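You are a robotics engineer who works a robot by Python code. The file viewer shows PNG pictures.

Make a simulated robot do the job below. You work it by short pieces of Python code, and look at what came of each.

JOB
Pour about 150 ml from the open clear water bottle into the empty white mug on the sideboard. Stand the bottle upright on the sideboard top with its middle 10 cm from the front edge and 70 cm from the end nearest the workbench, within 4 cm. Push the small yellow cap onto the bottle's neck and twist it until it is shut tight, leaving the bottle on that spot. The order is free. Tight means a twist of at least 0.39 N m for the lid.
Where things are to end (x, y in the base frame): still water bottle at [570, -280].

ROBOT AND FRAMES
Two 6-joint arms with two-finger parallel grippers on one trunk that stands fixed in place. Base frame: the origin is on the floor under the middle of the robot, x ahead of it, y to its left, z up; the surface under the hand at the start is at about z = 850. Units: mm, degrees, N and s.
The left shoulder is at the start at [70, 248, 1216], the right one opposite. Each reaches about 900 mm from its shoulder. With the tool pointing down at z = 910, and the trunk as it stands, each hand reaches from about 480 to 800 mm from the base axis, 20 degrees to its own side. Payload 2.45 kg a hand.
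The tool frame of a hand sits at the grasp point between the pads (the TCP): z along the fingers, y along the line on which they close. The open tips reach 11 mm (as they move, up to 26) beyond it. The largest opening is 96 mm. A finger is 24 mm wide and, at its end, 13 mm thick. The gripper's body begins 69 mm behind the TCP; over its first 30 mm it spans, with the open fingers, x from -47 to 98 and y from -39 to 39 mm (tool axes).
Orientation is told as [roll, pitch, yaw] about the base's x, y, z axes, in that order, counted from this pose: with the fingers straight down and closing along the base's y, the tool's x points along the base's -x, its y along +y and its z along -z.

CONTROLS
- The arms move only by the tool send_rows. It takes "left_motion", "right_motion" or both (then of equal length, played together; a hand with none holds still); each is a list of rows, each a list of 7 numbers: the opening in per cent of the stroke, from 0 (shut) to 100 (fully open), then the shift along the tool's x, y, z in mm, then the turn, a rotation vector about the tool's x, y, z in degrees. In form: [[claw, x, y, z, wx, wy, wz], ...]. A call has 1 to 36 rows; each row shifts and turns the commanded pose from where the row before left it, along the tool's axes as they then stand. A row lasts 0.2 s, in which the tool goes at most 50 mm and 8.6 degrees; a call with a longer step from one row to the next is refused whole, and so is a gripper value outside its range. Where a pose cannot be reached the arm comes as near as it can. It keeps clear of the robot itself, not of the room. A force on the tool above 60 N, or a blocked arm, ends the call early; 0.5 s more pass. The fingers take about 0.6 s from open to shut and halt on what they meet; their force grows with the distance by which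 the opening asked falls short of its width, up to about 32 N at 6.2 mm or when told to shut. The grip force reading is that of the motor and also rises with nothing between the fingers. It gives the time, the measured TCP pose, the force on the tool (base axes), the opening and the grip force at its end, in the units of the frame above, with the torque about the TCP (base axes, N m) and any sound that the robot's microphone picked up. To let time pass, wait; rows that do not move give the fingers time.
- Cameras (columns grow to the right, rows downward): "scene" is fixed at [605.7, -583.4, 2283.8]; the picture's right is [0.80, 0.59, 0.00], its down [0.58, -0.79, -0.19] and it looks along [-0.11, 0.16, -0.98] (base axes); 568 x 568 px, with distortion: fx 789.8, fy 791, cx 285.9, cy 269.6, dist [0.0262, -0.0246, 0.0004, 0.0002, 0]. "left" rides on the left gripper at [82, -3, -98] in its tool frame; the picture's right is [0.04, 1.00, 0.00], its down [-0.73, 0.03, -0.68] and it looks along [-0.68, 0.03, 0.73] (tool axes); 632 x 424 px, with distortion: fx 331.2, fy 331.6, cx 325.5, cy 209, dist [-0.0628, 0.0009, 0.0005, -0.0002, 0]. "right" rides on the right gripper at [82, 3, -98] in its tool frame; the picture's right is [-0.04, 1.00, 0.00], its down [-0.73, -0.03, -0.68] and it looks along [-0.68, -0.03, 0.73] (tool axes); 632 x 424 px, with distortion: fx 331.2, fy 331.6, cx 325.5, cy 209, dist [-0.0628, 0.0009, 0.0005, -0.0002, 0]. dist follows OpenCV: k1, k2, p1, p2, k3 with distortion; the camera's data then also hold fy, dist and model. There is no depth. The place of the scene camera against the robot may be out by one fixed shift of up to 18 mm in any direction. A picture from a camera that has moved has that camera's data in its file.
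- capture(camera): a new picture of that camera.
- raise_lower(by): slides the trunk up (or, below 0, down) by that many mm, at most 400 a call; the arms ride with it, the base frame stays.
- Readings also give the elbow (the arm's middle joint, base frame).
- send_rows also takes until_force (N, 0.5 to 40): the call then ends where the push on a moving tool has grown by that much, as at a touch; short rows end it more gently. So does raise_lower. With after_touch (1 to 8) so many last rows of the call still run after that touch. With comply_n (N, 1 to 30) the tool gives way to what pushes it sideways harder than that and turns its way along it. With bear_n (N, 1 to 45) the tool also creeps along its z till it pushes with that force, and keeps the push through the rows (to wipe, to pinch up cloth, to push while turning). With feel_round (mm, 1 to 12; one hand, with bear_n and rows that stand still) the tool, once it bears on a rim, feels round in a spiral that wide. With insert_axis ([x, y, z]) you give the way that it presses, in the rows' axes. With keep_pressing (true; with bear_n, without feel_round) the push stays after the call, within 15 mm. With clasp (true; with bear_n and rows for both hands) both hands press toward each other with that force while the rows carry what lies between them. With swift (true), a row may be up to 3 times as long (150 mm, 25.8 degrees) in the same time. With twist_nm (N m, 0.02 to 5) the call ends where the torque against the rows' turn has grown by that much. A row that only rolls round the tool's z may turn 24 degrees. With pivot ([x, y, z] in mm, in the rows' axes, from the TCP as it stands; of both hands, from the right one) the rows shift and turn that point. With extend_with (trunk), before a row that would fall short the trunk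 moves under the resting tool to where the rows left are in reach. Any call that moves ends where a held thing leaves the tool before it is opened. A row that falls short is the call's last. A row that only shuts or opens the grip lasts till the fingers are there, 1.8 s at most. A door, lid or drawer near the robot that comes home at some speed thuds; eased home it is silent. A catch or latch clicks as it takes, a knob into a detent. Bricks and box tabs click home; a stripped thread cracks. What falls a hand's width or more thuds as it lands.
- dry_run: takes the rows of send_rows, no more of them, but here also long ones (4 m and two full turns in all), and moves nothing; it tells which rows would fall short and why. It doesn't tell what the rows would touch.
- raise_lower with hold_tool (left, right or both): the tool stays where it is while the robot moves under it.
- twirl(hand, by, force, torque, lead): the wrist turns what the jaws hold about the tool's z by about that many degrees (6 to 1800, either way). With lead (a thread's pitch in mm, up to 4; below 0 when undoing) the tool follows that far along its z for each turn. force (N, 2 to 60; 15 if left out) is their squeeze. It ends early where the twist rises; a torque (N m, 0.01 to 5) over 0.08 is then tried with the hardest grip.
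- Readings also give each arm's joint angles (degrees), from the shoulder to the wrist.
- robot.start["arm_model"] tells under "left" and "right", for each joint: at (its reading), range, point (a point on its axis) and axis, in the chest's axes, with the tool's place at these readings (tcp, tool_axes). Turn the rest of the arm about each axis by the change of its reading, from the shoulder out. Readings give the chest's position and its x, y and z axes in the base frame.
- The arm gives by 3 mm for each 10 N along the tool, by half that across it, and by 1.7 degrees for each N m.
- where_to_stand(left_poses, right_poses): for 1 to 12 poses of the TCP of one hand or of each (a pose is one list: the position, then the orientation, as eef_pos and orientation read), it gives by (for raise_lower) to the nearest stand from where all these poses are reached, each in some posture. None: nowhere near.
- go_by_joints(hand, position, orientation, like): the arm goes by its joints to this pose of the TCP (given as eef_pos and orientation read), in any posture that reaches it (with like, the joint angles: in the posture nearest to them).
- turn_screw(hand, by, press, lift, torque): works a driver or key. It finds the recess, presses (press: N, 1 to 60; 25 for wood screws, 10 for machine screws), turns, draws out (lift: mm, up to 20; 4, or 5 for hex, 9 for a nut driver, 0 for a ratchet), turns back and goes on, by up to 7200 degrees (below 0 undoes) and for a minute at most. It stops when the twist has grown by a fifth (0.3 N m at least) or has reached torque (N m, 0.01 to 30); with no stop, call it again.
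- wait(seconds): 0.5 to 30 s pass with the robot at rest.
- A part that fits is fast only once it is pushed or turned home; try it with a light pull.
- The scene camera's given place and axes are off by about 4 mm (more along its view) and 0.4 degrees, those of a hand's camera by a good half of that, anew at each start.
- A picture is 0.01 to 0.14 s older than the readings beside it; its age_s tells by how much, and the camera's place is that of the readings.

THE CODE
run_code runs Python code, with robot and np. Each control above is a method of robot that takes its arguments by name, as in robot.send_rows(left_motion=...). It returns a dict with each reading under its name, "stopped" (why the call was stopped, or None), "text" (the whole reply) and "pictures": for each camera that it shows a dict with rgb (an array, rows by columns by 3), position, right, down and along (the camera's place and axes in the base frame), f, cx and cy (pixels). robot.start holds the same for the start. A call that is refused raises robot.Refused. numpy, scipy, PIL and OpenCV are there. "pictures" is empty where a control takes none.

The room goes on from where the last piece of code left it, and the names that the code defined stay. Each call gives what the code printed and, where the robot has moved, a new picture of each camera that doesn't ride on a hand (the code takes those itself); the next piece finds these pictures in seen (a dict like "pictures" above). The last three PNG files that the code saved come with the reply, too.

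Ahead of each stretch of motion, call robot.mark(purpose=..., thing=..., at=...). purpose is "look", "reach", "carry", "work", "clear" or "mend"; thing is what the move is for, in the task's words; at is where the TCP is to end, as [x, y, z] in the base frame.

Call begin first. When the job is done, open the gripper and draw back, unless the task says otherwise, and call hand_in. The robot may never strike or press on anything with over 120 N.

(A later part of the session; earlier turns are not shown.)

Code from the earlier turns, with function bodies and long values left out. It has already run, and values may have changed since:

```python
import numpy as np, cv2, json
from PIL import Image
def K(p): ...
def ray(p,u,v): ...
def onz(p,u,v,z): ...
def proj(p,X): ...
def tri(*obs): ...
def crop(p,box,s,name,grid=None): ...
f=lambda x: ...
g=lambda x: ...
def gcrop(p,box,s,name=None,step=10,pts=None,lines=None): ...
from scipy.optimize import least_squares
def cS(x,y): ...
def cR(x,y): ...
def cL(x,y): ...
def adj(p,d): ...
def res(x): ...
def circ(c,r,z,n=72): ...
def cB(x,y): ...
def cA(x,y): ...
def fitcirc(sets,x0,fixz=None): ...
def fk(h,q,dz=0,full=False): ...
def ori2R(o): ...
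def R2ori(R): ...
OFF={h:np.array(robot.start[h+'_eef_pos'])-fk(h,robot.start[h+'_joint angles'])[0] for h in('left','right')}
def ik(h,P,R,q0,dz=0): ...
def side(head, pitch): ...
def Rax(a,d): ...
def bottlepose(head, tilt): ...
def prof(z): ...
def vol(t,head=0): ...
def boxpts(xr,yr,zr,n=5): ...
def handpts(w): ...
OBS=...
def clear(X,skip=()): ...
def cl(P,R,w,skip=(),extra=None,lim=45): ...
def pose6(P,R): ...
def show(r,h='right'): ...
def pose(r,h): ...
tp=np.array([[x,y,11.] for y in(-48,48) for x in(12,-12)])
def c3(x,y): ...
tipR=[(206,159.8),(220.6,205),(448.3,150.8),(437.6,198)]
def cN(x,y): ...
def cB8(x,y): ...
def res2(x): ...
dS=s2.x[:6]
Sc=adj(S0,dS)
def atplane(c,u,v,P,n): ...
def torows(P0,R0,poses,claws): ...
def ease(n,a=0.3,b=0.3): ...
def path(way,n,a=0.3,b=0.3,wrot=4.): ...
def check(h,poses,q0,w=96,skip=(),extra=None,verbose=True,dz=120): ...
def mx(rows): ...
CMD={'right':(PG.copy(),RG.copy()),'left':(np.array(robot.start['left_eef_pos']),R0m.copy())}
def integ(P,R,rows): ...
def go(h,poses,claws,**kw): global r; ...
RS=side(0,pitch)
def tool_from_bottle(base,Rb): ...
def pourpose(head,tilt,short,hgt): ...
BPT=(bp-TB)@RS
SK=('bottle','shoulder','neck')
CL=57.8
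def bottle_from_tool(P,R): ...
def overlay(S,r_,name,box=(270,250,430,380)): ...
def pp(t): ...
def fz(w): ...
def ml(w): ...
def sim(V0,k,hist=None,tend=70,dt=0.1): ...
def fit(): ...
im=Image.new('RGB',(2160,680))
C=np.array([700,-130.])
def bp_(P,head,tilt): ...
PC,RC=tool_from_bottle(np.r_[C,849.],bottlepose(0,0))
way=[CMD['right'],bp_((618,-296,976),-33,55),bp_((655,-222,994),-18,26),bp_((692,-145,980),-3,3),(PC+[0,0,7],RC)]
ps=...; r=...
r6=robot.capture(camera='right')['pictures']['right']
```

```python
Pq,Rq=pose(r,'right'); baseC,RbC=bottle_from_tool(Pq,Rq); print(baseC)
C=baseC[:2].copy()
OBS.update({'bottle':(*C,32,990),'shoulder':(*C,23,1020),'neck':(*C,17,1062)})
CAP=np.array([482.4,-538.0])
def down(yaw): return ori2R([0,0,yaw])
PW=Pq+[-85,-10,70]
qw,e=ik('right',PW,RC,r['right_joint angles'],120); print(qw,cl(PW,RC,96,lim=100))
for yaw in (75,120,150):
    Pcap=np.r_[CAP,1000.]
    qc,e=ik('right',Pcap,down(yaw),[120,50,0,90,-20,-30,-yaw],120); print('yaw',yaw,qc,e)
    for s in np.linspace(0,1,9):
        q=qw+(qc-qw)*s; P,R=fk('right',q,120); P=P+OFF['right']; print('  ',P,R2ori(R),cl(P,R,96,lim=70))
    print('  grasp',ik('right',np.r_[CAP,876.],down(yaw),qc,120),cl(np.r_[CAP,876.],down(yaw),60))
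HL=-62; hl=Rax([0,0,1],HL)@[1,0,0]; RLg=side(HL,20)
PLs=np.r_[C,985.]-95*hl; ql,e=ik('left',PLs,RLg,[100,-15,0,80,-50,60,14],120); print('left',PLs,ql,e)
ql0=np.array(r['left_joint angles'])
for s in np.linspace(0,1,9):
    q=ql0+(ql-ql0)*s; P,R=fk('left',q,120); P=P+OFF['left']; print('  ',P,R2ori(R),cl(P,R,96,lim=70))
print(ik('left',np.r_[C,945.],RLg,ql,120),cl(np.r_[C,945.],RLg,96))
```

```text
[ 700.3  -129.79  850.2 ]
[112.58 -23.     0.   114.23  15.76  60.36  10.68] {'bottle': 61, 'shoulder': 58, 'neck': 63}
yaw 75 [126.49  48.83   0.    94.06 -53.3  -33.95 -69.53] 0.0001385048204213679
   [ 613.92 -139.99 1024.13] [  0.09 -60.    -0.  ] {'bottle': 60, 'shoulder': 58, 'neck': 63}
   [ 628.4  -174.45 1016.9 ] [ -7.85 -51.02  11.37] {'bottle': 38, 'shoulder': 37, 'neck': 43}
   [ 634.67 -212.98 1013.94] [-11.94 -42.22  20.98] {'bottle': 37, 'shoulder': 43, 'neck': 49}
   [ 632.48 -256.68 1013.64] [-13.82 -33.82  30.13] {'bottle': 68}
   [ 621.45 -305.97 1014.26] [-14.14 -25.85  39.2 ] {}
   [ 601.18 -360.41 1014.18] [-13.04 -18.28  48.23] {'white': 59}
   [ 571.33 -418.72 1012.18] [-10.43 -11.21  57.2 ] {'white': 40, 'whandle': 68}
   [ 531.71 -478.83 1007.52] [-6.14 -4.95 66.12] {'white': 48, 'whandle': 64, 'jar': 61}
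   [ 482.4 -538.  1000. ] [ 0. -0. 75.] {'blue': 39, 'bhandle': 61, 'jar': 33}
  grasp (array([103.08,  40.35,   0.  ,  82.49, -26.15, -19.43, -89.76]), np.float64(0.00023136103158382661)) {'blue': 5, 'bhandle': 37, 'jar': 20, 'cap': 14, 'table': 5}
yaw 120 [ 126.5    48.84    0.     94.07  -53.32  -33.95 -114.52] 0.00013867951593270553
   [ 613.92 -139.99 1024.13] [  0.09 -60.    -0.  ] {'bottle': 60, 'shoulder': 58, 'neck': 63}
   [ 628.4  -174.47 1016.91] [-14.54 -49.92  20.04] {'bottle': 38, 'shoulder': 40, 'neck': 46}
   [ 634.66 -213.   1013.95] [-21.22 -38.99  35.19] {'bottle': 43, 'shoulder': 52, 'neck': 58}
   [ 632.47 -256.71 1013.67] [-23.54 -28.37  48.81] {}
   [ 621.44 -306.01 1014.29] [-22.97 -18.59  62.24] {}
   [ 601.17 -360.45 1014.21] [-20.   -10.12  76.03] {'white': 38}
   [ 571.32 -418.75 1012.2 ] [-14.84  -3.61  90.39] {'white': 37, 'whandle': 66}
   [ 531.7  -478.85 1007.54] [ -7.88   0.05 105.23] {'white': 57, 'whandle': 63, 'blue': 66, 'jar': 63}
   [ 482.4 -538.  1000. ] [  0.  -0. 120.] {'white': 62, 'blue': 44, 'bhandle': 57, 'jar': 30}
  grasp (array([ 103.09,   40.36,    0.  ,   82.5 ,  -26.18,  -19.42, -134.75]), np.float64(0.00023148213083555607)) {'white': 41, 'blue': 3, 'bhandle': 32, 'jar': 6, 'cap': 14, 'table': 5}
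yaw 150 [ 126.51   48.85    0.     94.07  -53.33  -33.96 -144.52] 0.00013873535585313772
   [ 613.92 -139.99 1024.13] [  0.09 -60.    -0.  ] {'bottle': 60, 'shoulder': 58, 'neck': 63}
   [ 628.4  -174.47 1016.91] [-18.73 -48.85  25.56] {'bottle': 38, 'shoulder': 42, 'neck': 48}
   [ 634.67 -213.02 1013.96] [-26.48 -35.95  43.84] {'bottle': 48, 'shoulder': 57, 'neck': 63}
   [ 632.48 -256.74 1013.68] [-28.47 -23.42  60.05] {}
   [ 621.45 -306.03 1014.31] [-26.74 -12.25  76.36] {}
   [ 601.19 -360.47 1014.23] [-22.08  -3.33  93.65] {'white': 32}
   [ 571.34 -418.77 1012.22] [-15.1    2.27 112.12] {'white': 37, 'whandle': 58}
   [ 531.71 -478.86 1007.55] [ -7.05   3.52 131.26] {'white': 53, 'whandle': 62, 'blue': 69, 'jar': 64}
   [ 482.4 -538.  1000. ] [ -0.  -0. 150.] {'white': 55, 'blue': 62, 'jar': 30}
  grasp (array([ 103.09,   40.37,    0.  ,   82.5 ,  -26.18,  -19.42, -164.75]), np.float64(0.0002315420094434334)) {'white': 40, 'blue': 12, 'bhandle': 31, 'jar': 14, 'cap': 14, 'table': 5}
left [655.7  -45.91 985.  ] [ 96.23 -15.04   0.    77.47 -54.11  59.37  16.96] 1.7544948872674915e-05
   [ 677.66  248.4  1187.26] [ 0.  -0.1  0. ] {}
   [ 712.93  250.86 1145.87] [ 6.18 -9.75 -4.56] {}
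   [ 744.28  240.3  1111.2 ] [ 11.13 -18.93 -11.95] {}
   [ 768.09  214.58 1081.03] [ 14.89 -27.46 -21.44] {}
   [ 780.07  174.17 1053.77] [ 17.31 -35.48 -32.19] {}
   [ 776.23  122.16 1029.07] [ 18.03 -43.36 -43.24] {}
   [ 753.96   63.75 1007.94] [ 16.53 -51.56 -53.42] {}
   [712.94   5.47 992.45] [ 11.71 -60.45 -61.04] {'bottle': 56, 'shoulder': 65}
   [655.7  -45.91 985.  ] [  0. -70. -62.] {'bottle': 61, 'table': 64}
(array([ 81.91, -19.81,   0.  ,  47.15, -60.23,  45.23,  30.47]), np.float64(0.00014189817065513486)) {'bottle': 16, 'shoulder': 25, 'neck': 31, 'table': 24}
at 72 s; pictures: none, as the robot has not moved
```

```python
CMD['right']=(Pq+[-0.3,-0.3,-1.0],RC)
Pa=CMD['right'][0]
PW=Pa+[-82,-24,72]
ps=[(Pa+[0,0,-0.4],RC),(Pa+[0,0,-0.4],RC),(Pa+[0,0,-0.4],RC)]+path([(Pa,RC),(Pa+[-42,-2,26],RC),(PW,RC)],6,0.35,0.2)
check('right',ps,r['right_joint angles'],w=96)
robot.mark(purpose='clear',thing='water bottle',at=[float(x) for x in PW])
r=go('right',ps,[70,88,100]+[100]*6)
if r['stopped'] is None:
    Pcap=np.r_[CAP,995.]; RD=down(150)
    qc,e=ik('right',Pcap,RD,[126,49,0,94,-53,-34,-144],120)
    robot.mark(purpose='reach',thing='small yellow cap',at=[482.4,-538,877])
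    r=robot.go_by_joints(hand='right',position=[float(x) for x in Pcap],orientation=[0,0,150],like=[float(x) for x in qc]); show(r); CMD['right']=(Pcap,RD)
    r7=robot.capture(camera='right')['pictures']['right']; gcrop(r7,(0,0,632,424),2,'a.png',step=50,pts=proj(r7,circ(CAP,15,863)))
```

```text
[ 698. -130.  953.] [ 99. -17.   0.  89.  17.  50.  -1.] dq 0 err 0.0 {'bottle': 15, 'shoulder': 17, 'neck': 21}
[ 698. -130.  953.] [ 99. -17.   0.  89.  17.  50.  -1.] dq 0 err 0.0 {'bottle': 15, 'shoulder': 17, 'neck': 21}
[ 698. -130.  953.] [ 99. -17.   0.  89.  17.  50.  -1.] dq 0 err 0.0 {'bottle': 15, 'shoulder': 17, 'neck': 21}
[ 689. -130.  958.] [100. -17.   0.  91.  17.  51.   0.] dq 3 err 0.0 {'bottle': 15, 'shoulder': 24, 'neck': 30}
[ 671. -131.  968.] [102. -18.   0.  96.  17.  54.   3.] dq 5 err 0.0 {'bottle': 16, 'shoulder': 25, 'neck': 31}
[ 653. -132.  982.] [105. -20.   0. 102.  17.  56.   5.] dq 5 err 0.0 {'bottle': 23, 'shoulder': 32, 'neck': 38}
[ 638. -138.  997.] [108. -21.   0. 107.  16.  58.   7.] dq 5 err 0.0 {'bottle': 32, 'shoulder': 38, 'neck': 44}
[ 624. -147. 1014.] [111. -20.   0. 112.  15.  60.   9.] dq 5 err 0.0 {}
[ 616. -154. 1025.] [112. -20.   0. 115.  14.  61.   9.] dq 3 err 0.0 {}
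(9, np.float64(23.8), np.float64(0.0))
t 74.3 stopped None
right {'eef_pos': [617.3, -153.2, 1026.4], 'orientation': [-0.2, -59.7, 0.1], 'contact_force': [0.3, -0.2, 0.5], 'ft_torque': [-0.01, 0.02, 0.0], 'grip_width': 96.0, 'grasp_force': 0.1, 'joint angles': [112.6, -20.5, 0.0, 114.7, 14.2, 61.1, 9.5], 'elbow': [407.8, -118.6, 1441.4]}
chest [6.9, 0.9, 1336.4]
cmd [ 616.5 -154.  1025.2] [  0. -60.   0.]
t 78.2 stopped None
right {'eef_pos': [482.2, -537.9, 994.6], 'orientation': [0.0, 0.1, 150.3], 'contact_force': [0.0, 0.0, -0.1], 'ft_torque': [0.03, 0.01, 0.03], 'grip_width': 96.0, 'grasp_force': 0.1, 'joint angles': [125.7, 48.6, 0.0, 94.3, -53.8, -32.7, -144.0], 'elbow': [293.1, -529.8, 1455.4]}
chest [6.5, -2.7, 1335.4]
at 78 s; pictures: scene, a.png
```

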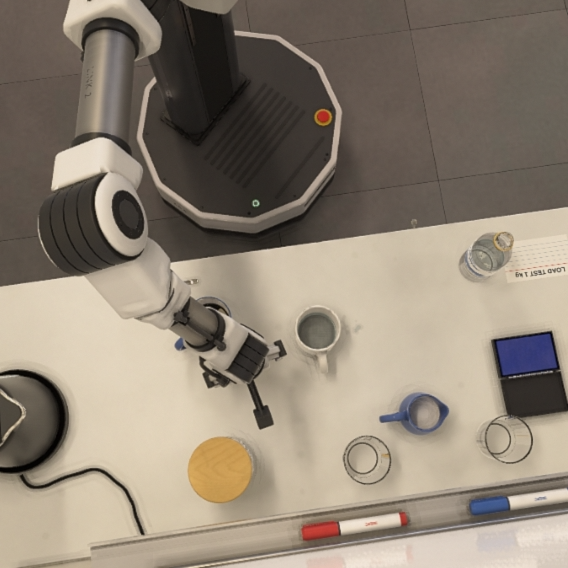

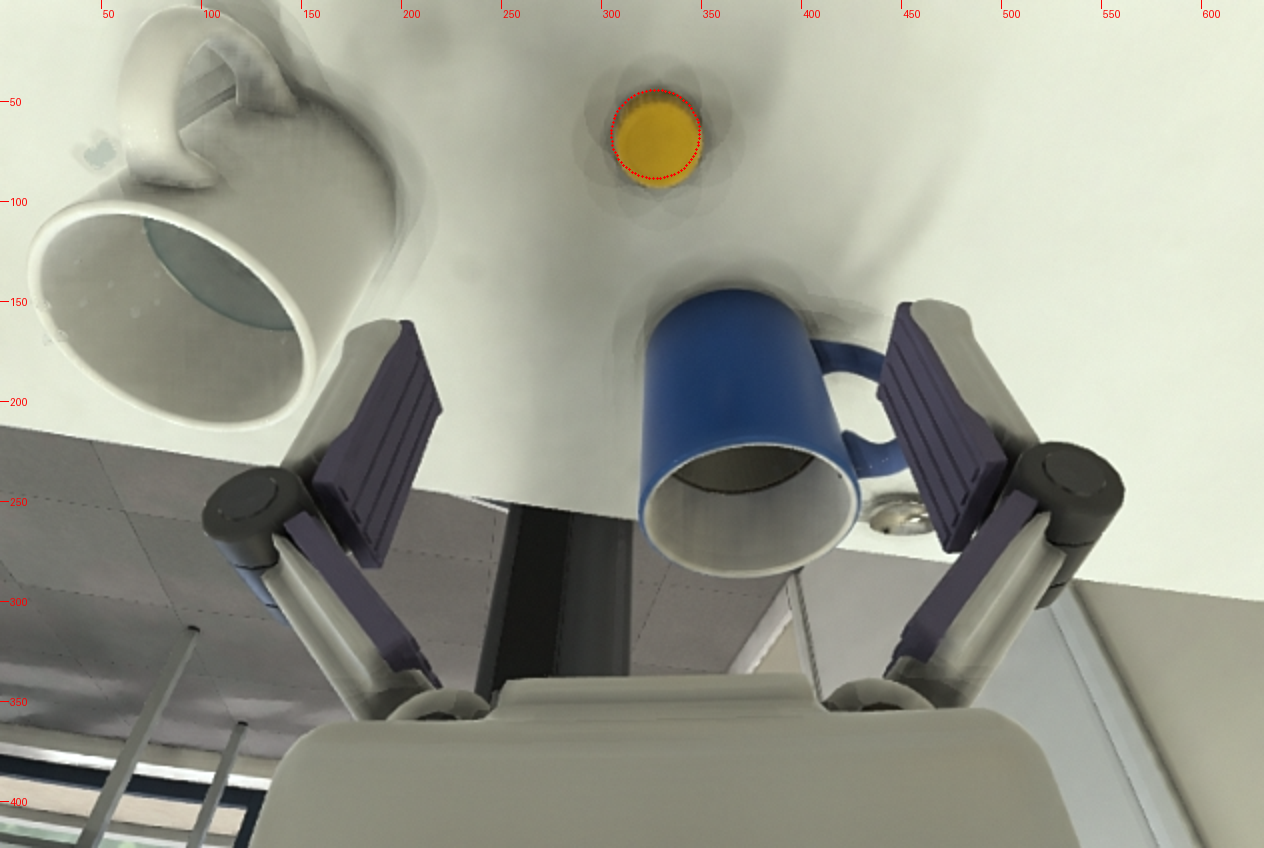

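```python
gcrop(r7,(295,35,365,105),12,'cap.png'); gcrop(r7,(0,80,180,230),7,'mug.png')
print('blue',fitcirc([(Sc,[(f(520),f(742)),(f(578),f(800)),(f(520),f(858)),(f(462),f(800))]),(r7,[(g(641),g(520)),(g(750),g(443)),(g(860),g(497)),(g(760),g(577))])],[381,-513,40,945]))
Pm,Rm=pose(r,'right'); print('cam in tool',Rm.T@(r7['position']-Pm))
S3=seen['scene']; gcrop(S3,(450,215,530,295),10,'neck.png',pts=proj(adj(S3,dS),np.vstack([circ(C,15.6,1050,24),circ(C,31,855,24)])))
```

```text
blue (array([ 381.02, -512.73,   38.38,  947.29]), np.float64(2.2018883079594076))
cam in tool [ 80.55   2.27 -97.06]
at 78 s; pictures: cap.png, mug.png, neck.png
```

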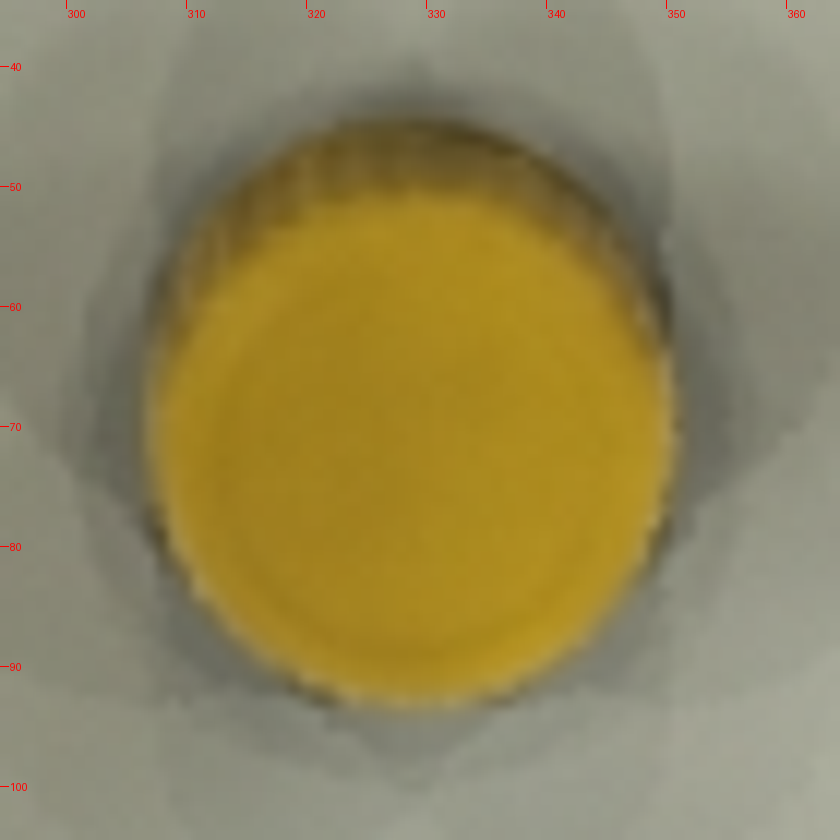

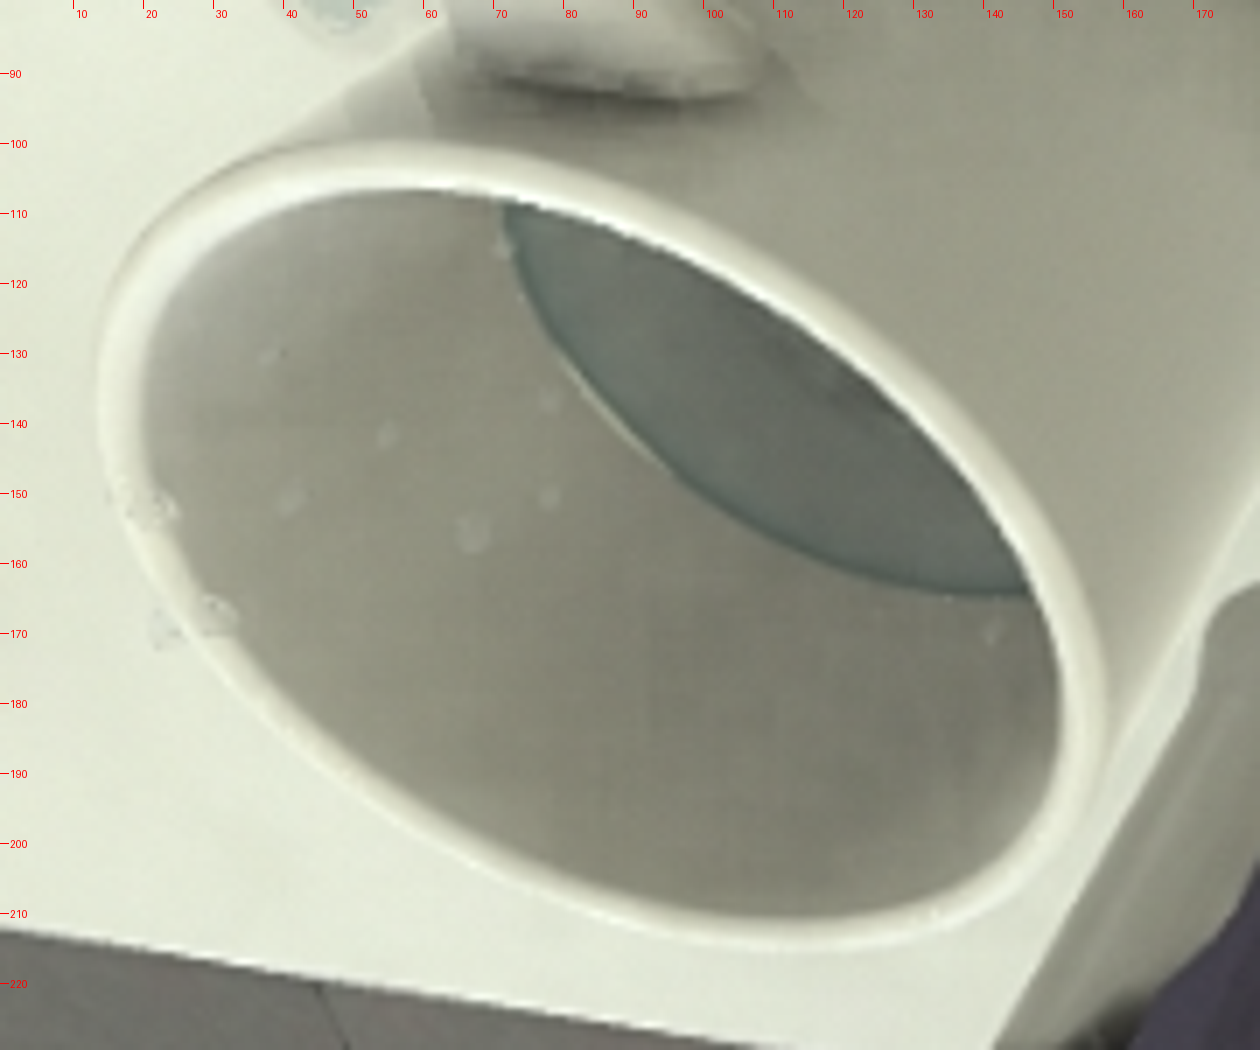

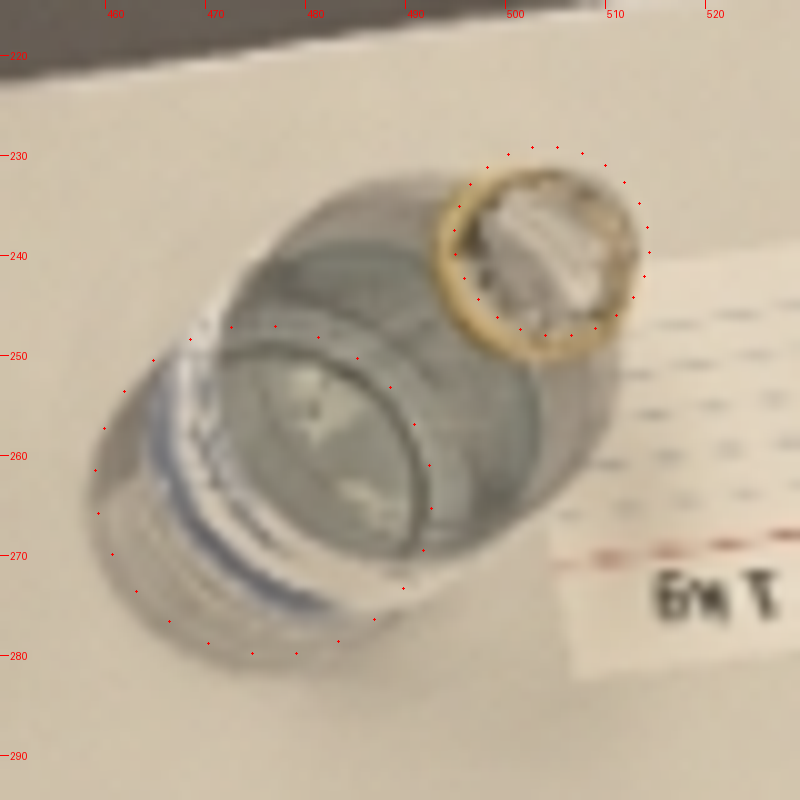

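```python
def cC(x,y): return (295+x/12-0.5,35+y/12-0.5)
top=[cC(*q) for q in[(410,712),(152,460),(675,440),(415,192),(225,632),(600,630),(225,272),(600,265)]]
bot=[cC(*q) for q in[(410,118),(300,143),(520,143),(215,205),(605,208)]]
def rs(x): return [np.linalg.norm(onz(r7,u,v,x[3])[:2]-x[:2])-x[2] for u,v in top]+[np.linalg.norm(onz(r7,u,v,850)[:2]-x[:2])-x[2]-0.3 for u,v in bot]
s=least_squares(rs,[482,-538,15,862]); print('cap',s.x,np.round(s.fun,1))
def cM(x,y): return (x/7-0.5,80+y/7-0.5)
rin=[cM(*q) for q in[(400,188),(200,255),(140,400),(215,600),(400,780),(600,885),(800,918),(990,870),(1060,720),(990,515),(800,328),(600,226)]]
wat=[cM(*q) for q in[(504,210),(520,280),(570,365),(650,455),(750,530),(870,582),(980,598),(1030,596)]]
xr,e=fitcirc([(r7,rin)],[539,-412,35,947],947); print('inner rim',xr,e)
for rr in(xr[2],xr[2]-1,xr[2]-2):
    s_=least_squares(lambda z:[np.linalg.norm(onz(r7,u,v,z[0])[:2]-xr[:2])-rr for u,v in wat],[895]); print(rr,'water z',s_.x,np.round(s_.fun,1),'ml if floor at 855/857',np.pi*rr*rr*(s_.x[0]-855)/1000,np.pi*rr*rr*(s_.x[0]-857)/1000)
# finger tip reach against opening, from the pictures
def camtool(p,r_,h='right'):
    P,R=pose(r_,h); q=dict(p); q['position']=R.T@(p['position']-P)
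    for k in('right','down','along'): q[k]=R.T@p[k]
    return q
CT=camtool(r7,r); print(CT['position'],CT['right'],CT['down'],CT['along'])
def rsf(x):
    return np.r_[((proj(adj(CT,x),tp)-tipR)/0.7).ravel(),(x[:3]+CT['position']-[81.5,3.3,-97.2])/1.2,x[3:]/0.25]
sf=least_squares(rsf,np.zeros(6)); CTc=adj(CT,sf.x); print(sf.x,CTc['position'],np.round(sf.fun,1))
```

```text
cap [ 478.53 -536.88   15.    862.51] [ 0.1 -0.   0.1 -0.1 -0.1 -0.1 -0.1  0.1 -0.   0.  -0.1  0.2 -0.1]
inner rim [ 535.12 -415.66   34.41  947.  ] 0.560985826244206
34.407601568689714 water z [899.46] [-0.3  0.3  0.1  0.2  0.4  0.1 -0.5 -0.8] ml if floor at 855/857 165.3763330440655 157.93777648584327
33.407601568689714 water z [900.61] [-0.   0.4  0.1 -0.   0.2  0.1 -0.4 -0.5] ml if floor at 855/857 159.9355020991432 152.9230410288772
32.407601568689714 water z [901.77] [ 0.2  0.5 -0.  -0.2 -0.   0.  -0.3 -0.2] ml if floor at 855/857 154.32276956244692 147.72383760952272
[ 80.55   2.27 -97.06] [-0.04  1.    0.  ] [-0.73 -0.03 -0.68] [-0.68 -0.03  0.73]
[ 3.31  0.79 -1.3   0.01  0.17  0.05] [ 83.87   3.06 -98.36] [-0.8  0.1  0.1 -0.3  0.6  0.3  0.1 -0.4  2.  -0.2 -1.   0.   0.7  0.2]
at 78 s; pictures: none, as the robot has not moved
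```

```python
rr7=r
C=np.array([700.2,-131.0])
PLs=np.r_[C,985.]-95*hl; ql,e=ik('left',PLs,RLg,ql,120)
robot.mark(purpose='reach',thing='water bottle (hold it for capping)',at=[700,-131,943])
r=robot.go_by_joints(hand='left',position=[float(x) for x in PLs],orientation=[float(x) for x in R2ori(RLg)],like=[float(x) for x in ql]); show(r,'both'); CMD['left']=(PLs,RLg)
l1=robot.capture(camera='left')['pictures']['left']
gcrop(l1,(0,0,632,424),2,'a.png',step=50,pts=np.vstack([proj(l1,circ(C,rr,z)) for rr,z in [(32,962),(15.6,1049.3),(12.3,1062)]]))
CL_=camtool(l1,r,'left'); print(CL_['position'], proj(CL_,tp))
```

```text
t 81.8 stopped None
left {'eef_pos': [656.6, -47.7, 984.6], 'orientation': [-0.1, -70.0, -61.7], 'contact_force': [0.2, -0.1, 0.5], 'ft_torque': [0.0, 0.0, -0.01], 'grip_width': 95.9, 'grasp_force': 0.0, 'joint angles': [96.1, -14.9, 0.0, 77.5, -53.9, 59.6, 16.6], 'elbow': [433.7, 153.1, 1344.3]}
right {'eef_pos': [482.3, -538.0, 994.6], 'orientation': [-0.1, 0.1, 150.2], 'contact_force': [-0.5, -0.7, 0.0], 'ft_torque': [-0.02, 0.02, 0.03], 'grip_width': 96.0, 'grasp_force': 0.1, 'joint angles': [125.8, 48.6, 0.0, 94.3, -53.8, -32.7, -144.0], 'elbow': [288.5, -531.0, 1458.5]}
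chest [6.5, -2.9, 1334.6]
[ 81.38  -4.15 -97.87] [[204.46 146.53]
 [215.68 194.32]
 [451.45 155.01]
 [435.61 201.02]]
at 82 s; pictures: scene, a.png
```

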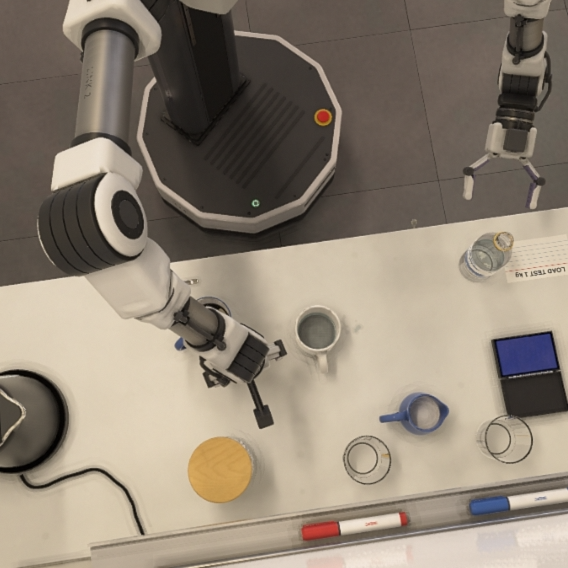

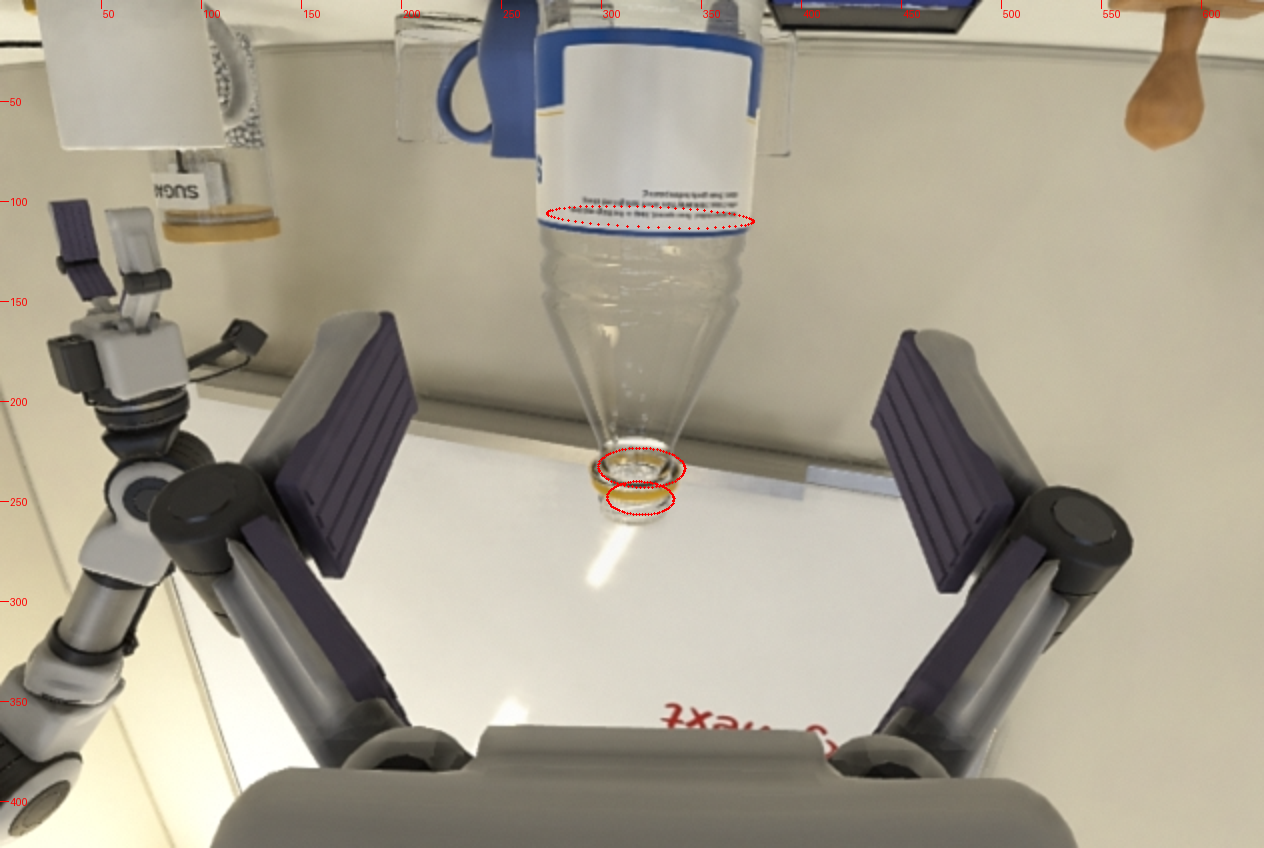

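```python
tipL=[(195.8,156.3),(208.0,204.3),(451.8,165.6),(435.6,210.5)]
def rsl(x): return np.r_[((proj(adj(CL_,x),tp)-tipL)/0.7).ravel(),(x[:3]+CL_['position']-[82,-3.5,-97.5])/1.8,x[3:]/0.25]
sl=least_squares(rsl,np.zeros(6)); CLc=adj(CL_,sl.x); print(sl.x,CLc['position'],np.round(sl.fun,1))
def camw(ct,p,r_,h):
    P,R=pose(r_,h); q=dict(p); q['position']=R@ct['position']+P
    for k in('right','down','along'): q[k]=R@ct[k]
    return q
l1c=camw(CLc,l1,r,'left')
gcrop(l1,(260,90,390,280),6,'a.png',pts=np.vstack([proj(l1c,circ(C,rr,z)) for rr,z in [(32,962),(15.6,1049.3),(12.3,1062)]]))
gcrop(l1,(170,140,480,230),4,'b.png',pts=proj(CLc,tp))
r7c=camw(CTc,r7,rr7,'right')
s=least_squares(lambda x:[np.linalg.norm(onz(r7c,u,v,x[3])[:2]-x[:2])-x[2] for u,v in top]+[np.linalg.norm(onz(r7c,u,v,850)[:2]-x[:2])-x[2]-0.3 for u,v in bot],[482,-538,15,862]); print('cap',s.x)
```

```text
[ 0.25  1.45  6.04 -0.03  0.08 -0.06] [ 81.64  -2.7  -91.82] [ 0.2 -0.2  0.7  0.1 -0.2 -1.1 -0.6  1.  -0.2  0.4  3.2 -0.1  0.3 -0.2]
cap [ 481.4  -539.31   15.05  862.68]
at 82 s; pictures: a.png, b.png
```

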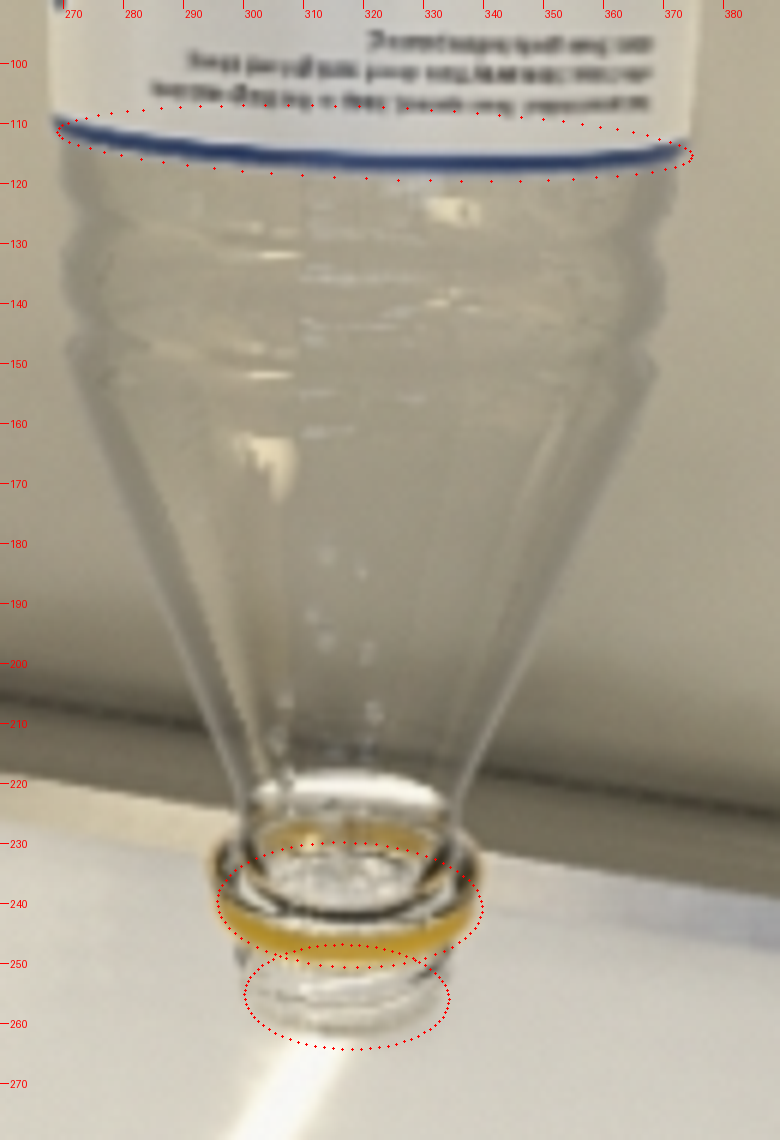

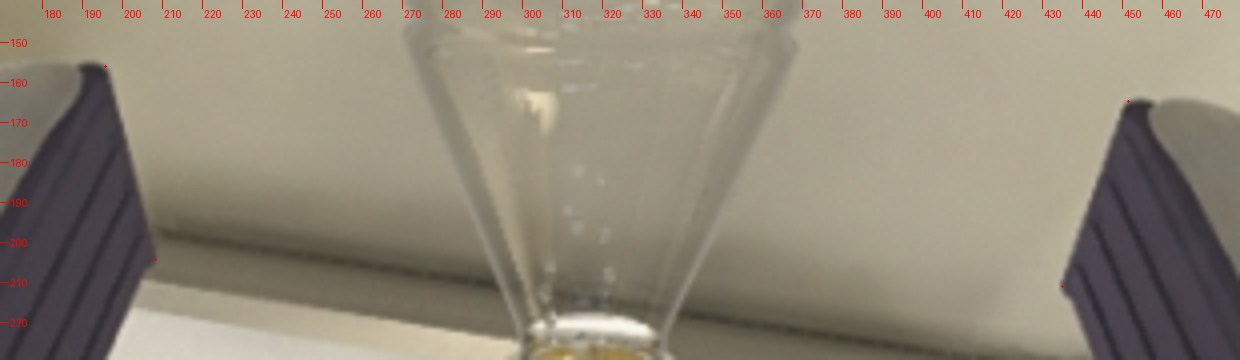

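```python
def go2(pl,cl_,pr,cr,**kw):
    global r
    a=torows(*CMD['left'],pl,cl_); b=torows(*CMD['right'],pr,cr); print(mx(a),mx(b))
    r=robot.send_rows(left_motion=a,right_motion=b,**kw)
    for h,p in(('left',pl),('right',pr)): CMD[h]=p[-1] if r['stopped'] is None else pose(r,h)
    show(r,'both'); return r
PLg=np.array([698.7,-130.7,941.])-0.5*hl
PRg=np.array([481.9,-539.0,880.])
pl=path([CMD['left'],(PLg-40*hl+[0,0,13],RLg),(PLg,RLg)],8,0.3,0.45)
pr=path([CMD['right'],(PRg,RD)],8,0.3,0.5)
check('left',pl,r['left_joint angles'],w=96); check('right',pr,r['right_joint angles'],w=50)
robot.mark(purpose='reach',thing='small yellow cap (right hand) and water bottle (left hand)',at=[float(x) for x in PRg])
r=go2(pl,100,pr,[88,72,58,48,46,46,46,46])
r8=robot.capture(camera='right')['pictures']['right']; gcrop(r8,(0,0,632,424),2,'a.png',step=50)
l2=robot.capture(camera='left')['pictures']['left']; gcrop(l2,(0,0,632,424),2,'b.png',step=50)
gcrop(r8,(230,90,420,250),7,'c.png')
```

```text
[658. -52. 981.] [ 95. -16.   0.  76. -54.  59.  17.] dq 2 err 0.0 {}
[663. -63. 973.] [ 93. -16.   0.  72. -54.  57.  19.] dq 3 err 0.0 {}
[670. -76. 964.] [ 91. -17.   0.  68. -54.  55.  20.] dq 4 err 0.0 {'bottle': 34, 'shoulder': 43, 'table': 43}
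[677. -90. 957.] [ 89. -18.   0.  63. -55.  53.  22.] dq 5 err 0.0 {'bottle': 24, 'shoulder': 33, 'neck': 39, 'table': 36}
[ 684. -104.  950.] [ 86. -19.   0.  58. -56.  50.  24.] dq 5 err 0.0 {'bottle': 16, 'shoulder': 25, 'neck': 31, 'table': 29}
[ 691. -116.  945.] [ 84. -19.   0.  53. -58.  48.  27.] dq 5 err 0.0 {'bottle': 14, 'shoulder': 23, 'neck': 29, 'table': 24}
[ 696. -126.  942.] [ 82. -20.   0.  49. -59.  46.  29.] dq 4 err 0.0 {'bottle': 14, 'shoulder': 23, 'neck': 29, 'table': 21}
[ 698. -130.  941.] [ 81. -20.   0.  47. -60.  45.  30.] dq 2 err 0.0 {'bottle': 14, 'shoulder': 23, 'neck': 29, 'table': 20}
[ 482. -538.  987.] [ 124.   48.    0.   93.  -52.  -32. -145.] dq 2 err 0.0 {'jar': 20}
[ 482. -538.  971.] [ 121.   47.    0.   92.  -50.  -30. -147.] dq 3 err 0.0 {'jar': 14}
[ 482. -538.  952.] [ 118.   46.    0.   91.  -47.  -27. -149.] dq 4 err 0.0 {'jar': 13}
[ 482. -539.  932.] [ 114.   45.    0.   89.  -43.  -25. -152.] dq 4 err 0.0 {'jar': 13}
[ 482. -539.  913.] [ 110.   43.    0.   87.  -38.  -23. -156.] dq 5 err 0.0 {'blue': 34, 'jar': 13, 'cap': 27, 'table': 41}
[ 482. -539.  897.] [ 107.   42.    0.   85.  -33.  -21. -159.] dq 5 err 0.0 {'blue': 20, 'bhandle': 40, 'jar': 13, 'cap': 13, 'table': 25}
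[ 482. -539.  885.] [ 105.   41.    0.   84.  -29.  -20. -162.] dq 4 err 0.0 {'blue': 13, 'bhandle': 33, 'jar': 13, 'cap': 8, 'table': 13}
[ 482. -539.  880.] [ 104.   41.    0.   83.  -28.  -20. -164.] dq 2 err 0.0 {'blue': 12, 'bhandle': 31, 'jar': 13, 'cap': 8, 'table': 8}
(8, np.float64(17.2), np.float64(0.0)) (8, np.float64(19.5), np.float64(0.0))
t 84.6 stopped None
left {'eef_pos': [698.8, -128.4, 941.4], 'orientation': [-0.1, -70.0, -61.7], 'contact_force': [0.8, 0.1, 0.3], 'ft_torque': [-0.01, -0.05, 0.04], 'grip_width': 95.9, 'grasp_force': 0.0, 'joint angles': [81.6, -19.6, 0.0, 47.5, -59.6, 45.7, 29.4], 'elbow': [415.8, 122.5, 1253.3]}
right {'eef_pos': [481.5, -539.7, 879.8], 'orientation': [0.2, 0.1, 150.2], 'contact_force': [0.1, -0.6, 0.2], 'ft_torque': [0.0, 0.0, 0.0], 'grip_width': 43.9, 'grasp_force': 0.0, 'joint angles': [104.0, 40.7, 0.0, 83.5, -29.1, -19.1, -162.3], 'elbow': [352.6, -492.9, 1372.9]}
chest [6.8, -3.2, 1334.6]
at 85 s; pictures: scene, a.png, b.png, c.png
```

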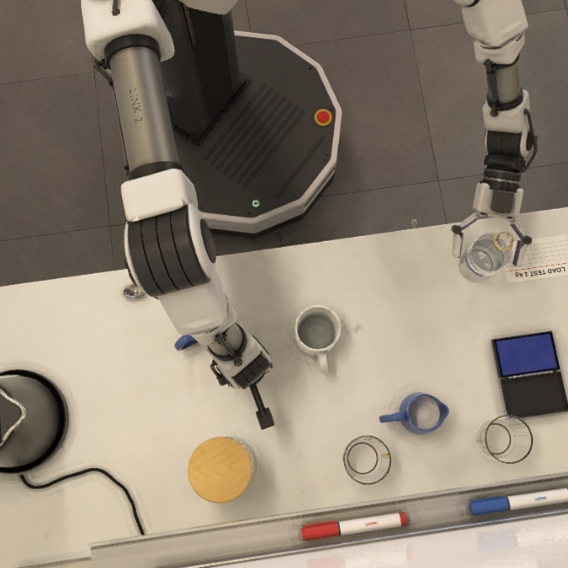

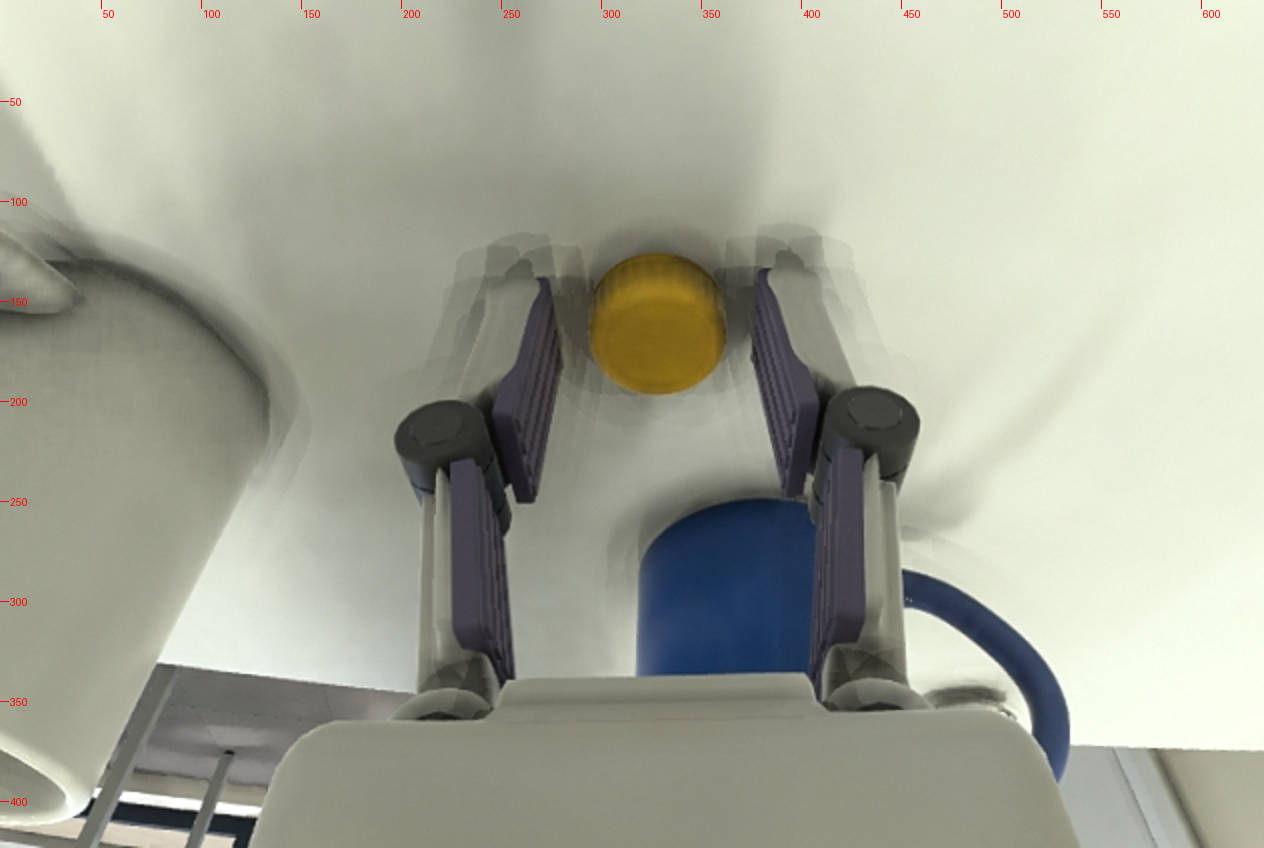

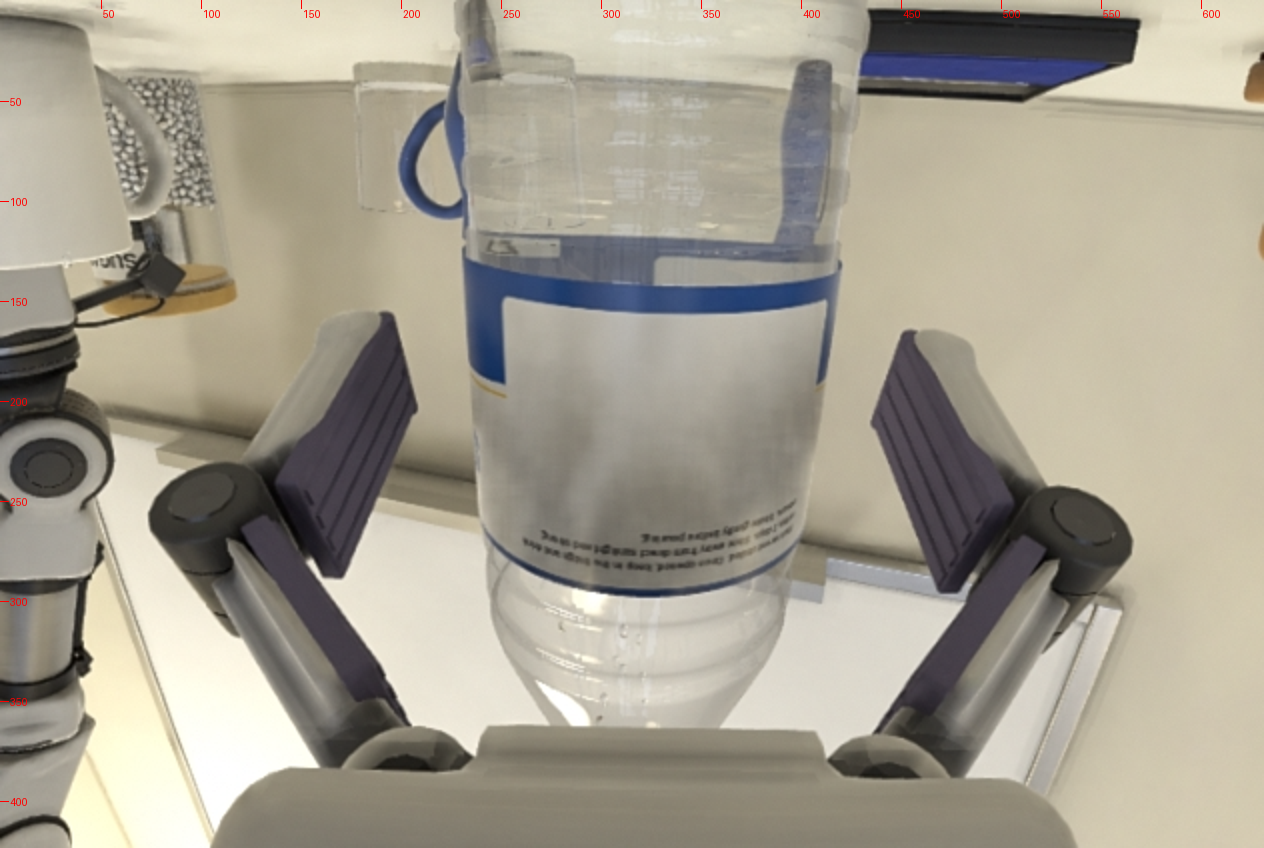

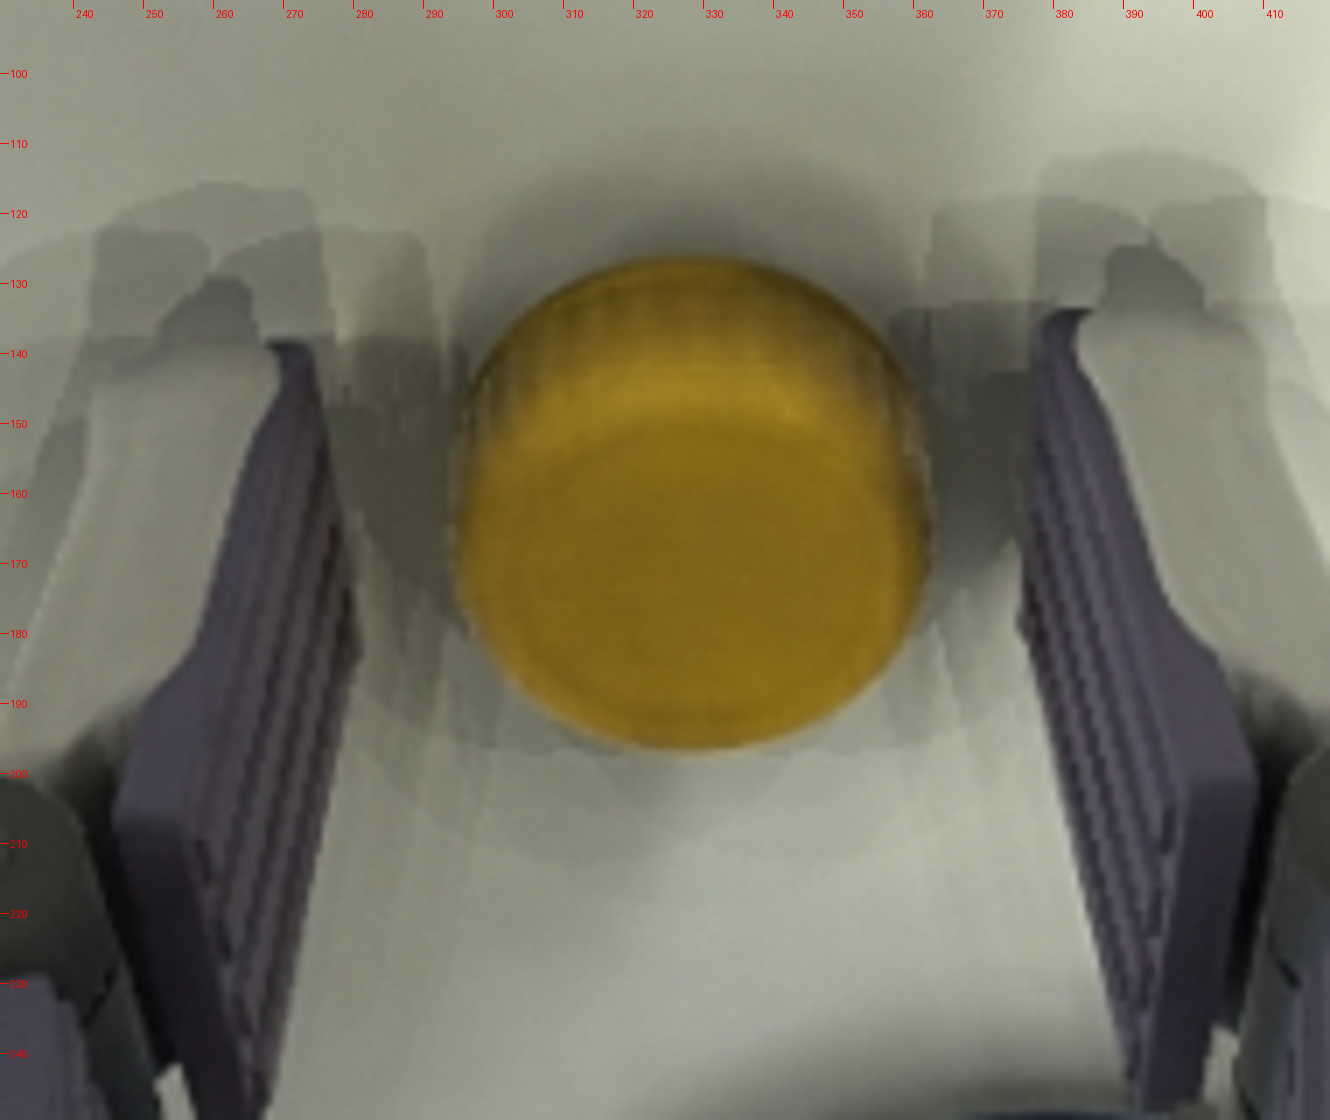

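```python
def c8(x,y): return (230+x/7-0.5,90+y/7-0.5)
def atx(c,u,v,x): o,d=ray(c,u,v); return o+d*(x-o[0])/d[0]
for nm,uv,x in[('nearL',c8(312,343),12),('farL',c8(362,655),-12),('nearR',c8(1043,310),12),('farR',c8(1017,630),-12)]: print(nm,atx(CTc,*uv,x))
top8=[c8(*q) for q in[(690,752),(457,560),(932,545),(520,685),(870,675),(600,735),(790,730)]]
bot8=[c8(*q) for q in[(690,254),(600,270),(780,268),(520,320),(860,318),(472,390),(910,385)]]
def capfit(c,top_,bot_,R=15.05,h=12.6):
    s=least_squares(lambda x:[np.linalg.norm(onz(c,u,v,x[2]-h)[:2]-x[:2])-R for u,v in top_]+[np.linalg.norm(onz(c,u,v,x[2])[:2]-x[:2])-R-0.3 for u,v in bot_],[0,0,30]); return s.x,np.round(s.fun,1)
print('cap bottom in tool',capfit(CTc,top8,bot8))
Pm,Rm=pose(r,'right'); r8c=camw(CTc,r8,r,'right')
def rs(x):
    o=[]
    for c,t_,b_ in((r7c,top,bot),(r8c,top8,bot8)):
        o+=[np.linalg.norm(onz(c,u,v,x[3])[:2]-x[:2])-x[2] for u,v in t_]+[np.linalg.norm(onz(c,u,v,x[4])[:2]-x[:2])-x[5] for u,v in b_]
    return o
s=least_squares(rs,[482,-539,15,862,850,15.3]); print(s.x,np.round(s.fun,1), Rm.T@(np.r_[s.x[:2],s.x[4]]-Pm))
# left: bottle axis against the fingers
for v,ul,ur in[(130,231.5,420.5),(265,240.5,400.5)]:
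    a=ray(CLc,ul,v)[1];b=ray(CLc,ur,v+(6 if v<200 else 5))[1]; m=(a+b)/np.linalg.norm(a+b); ha=np.arccos(a@m); print(CLc['position']+m*31.9/np.sin(ha))
```

```text
nearL [ 12.   -22.03  25.15]
farL [-12.   -22.15  25.07]
nearR [12.   22.31 25.78]
farR [-12.    22.    25.37]
cap bottom in tool (array([-3.24,  0.5 , 34.19]), array([ 0.3, -0.1,  0.2, -0.2, -0.4,  0.1, -0.1, -0.1, -0. ,  0. , -0. , -0.1,  0.1,  0.2]))
[ 480.79 -539.53   15.    861.17  850.92   15.66] [ 0.4  0.6 -0.3 -0.1  0.6 -0.2  0.3 -0.2  0.3  0.5  0.   0.7 -0.3  0.3 -0.9  0.2 -0.7 -0.2 -0.1  0.1  0.  -0.1  0.2 -0.5  0.  -0.8  0. ] [-0.75  0.11 28.88]
[23.51 -0.12 10.94]
[-27.27  -0.26  -8.54]
at 85 s; pictures: none, as the robot has not moved
```

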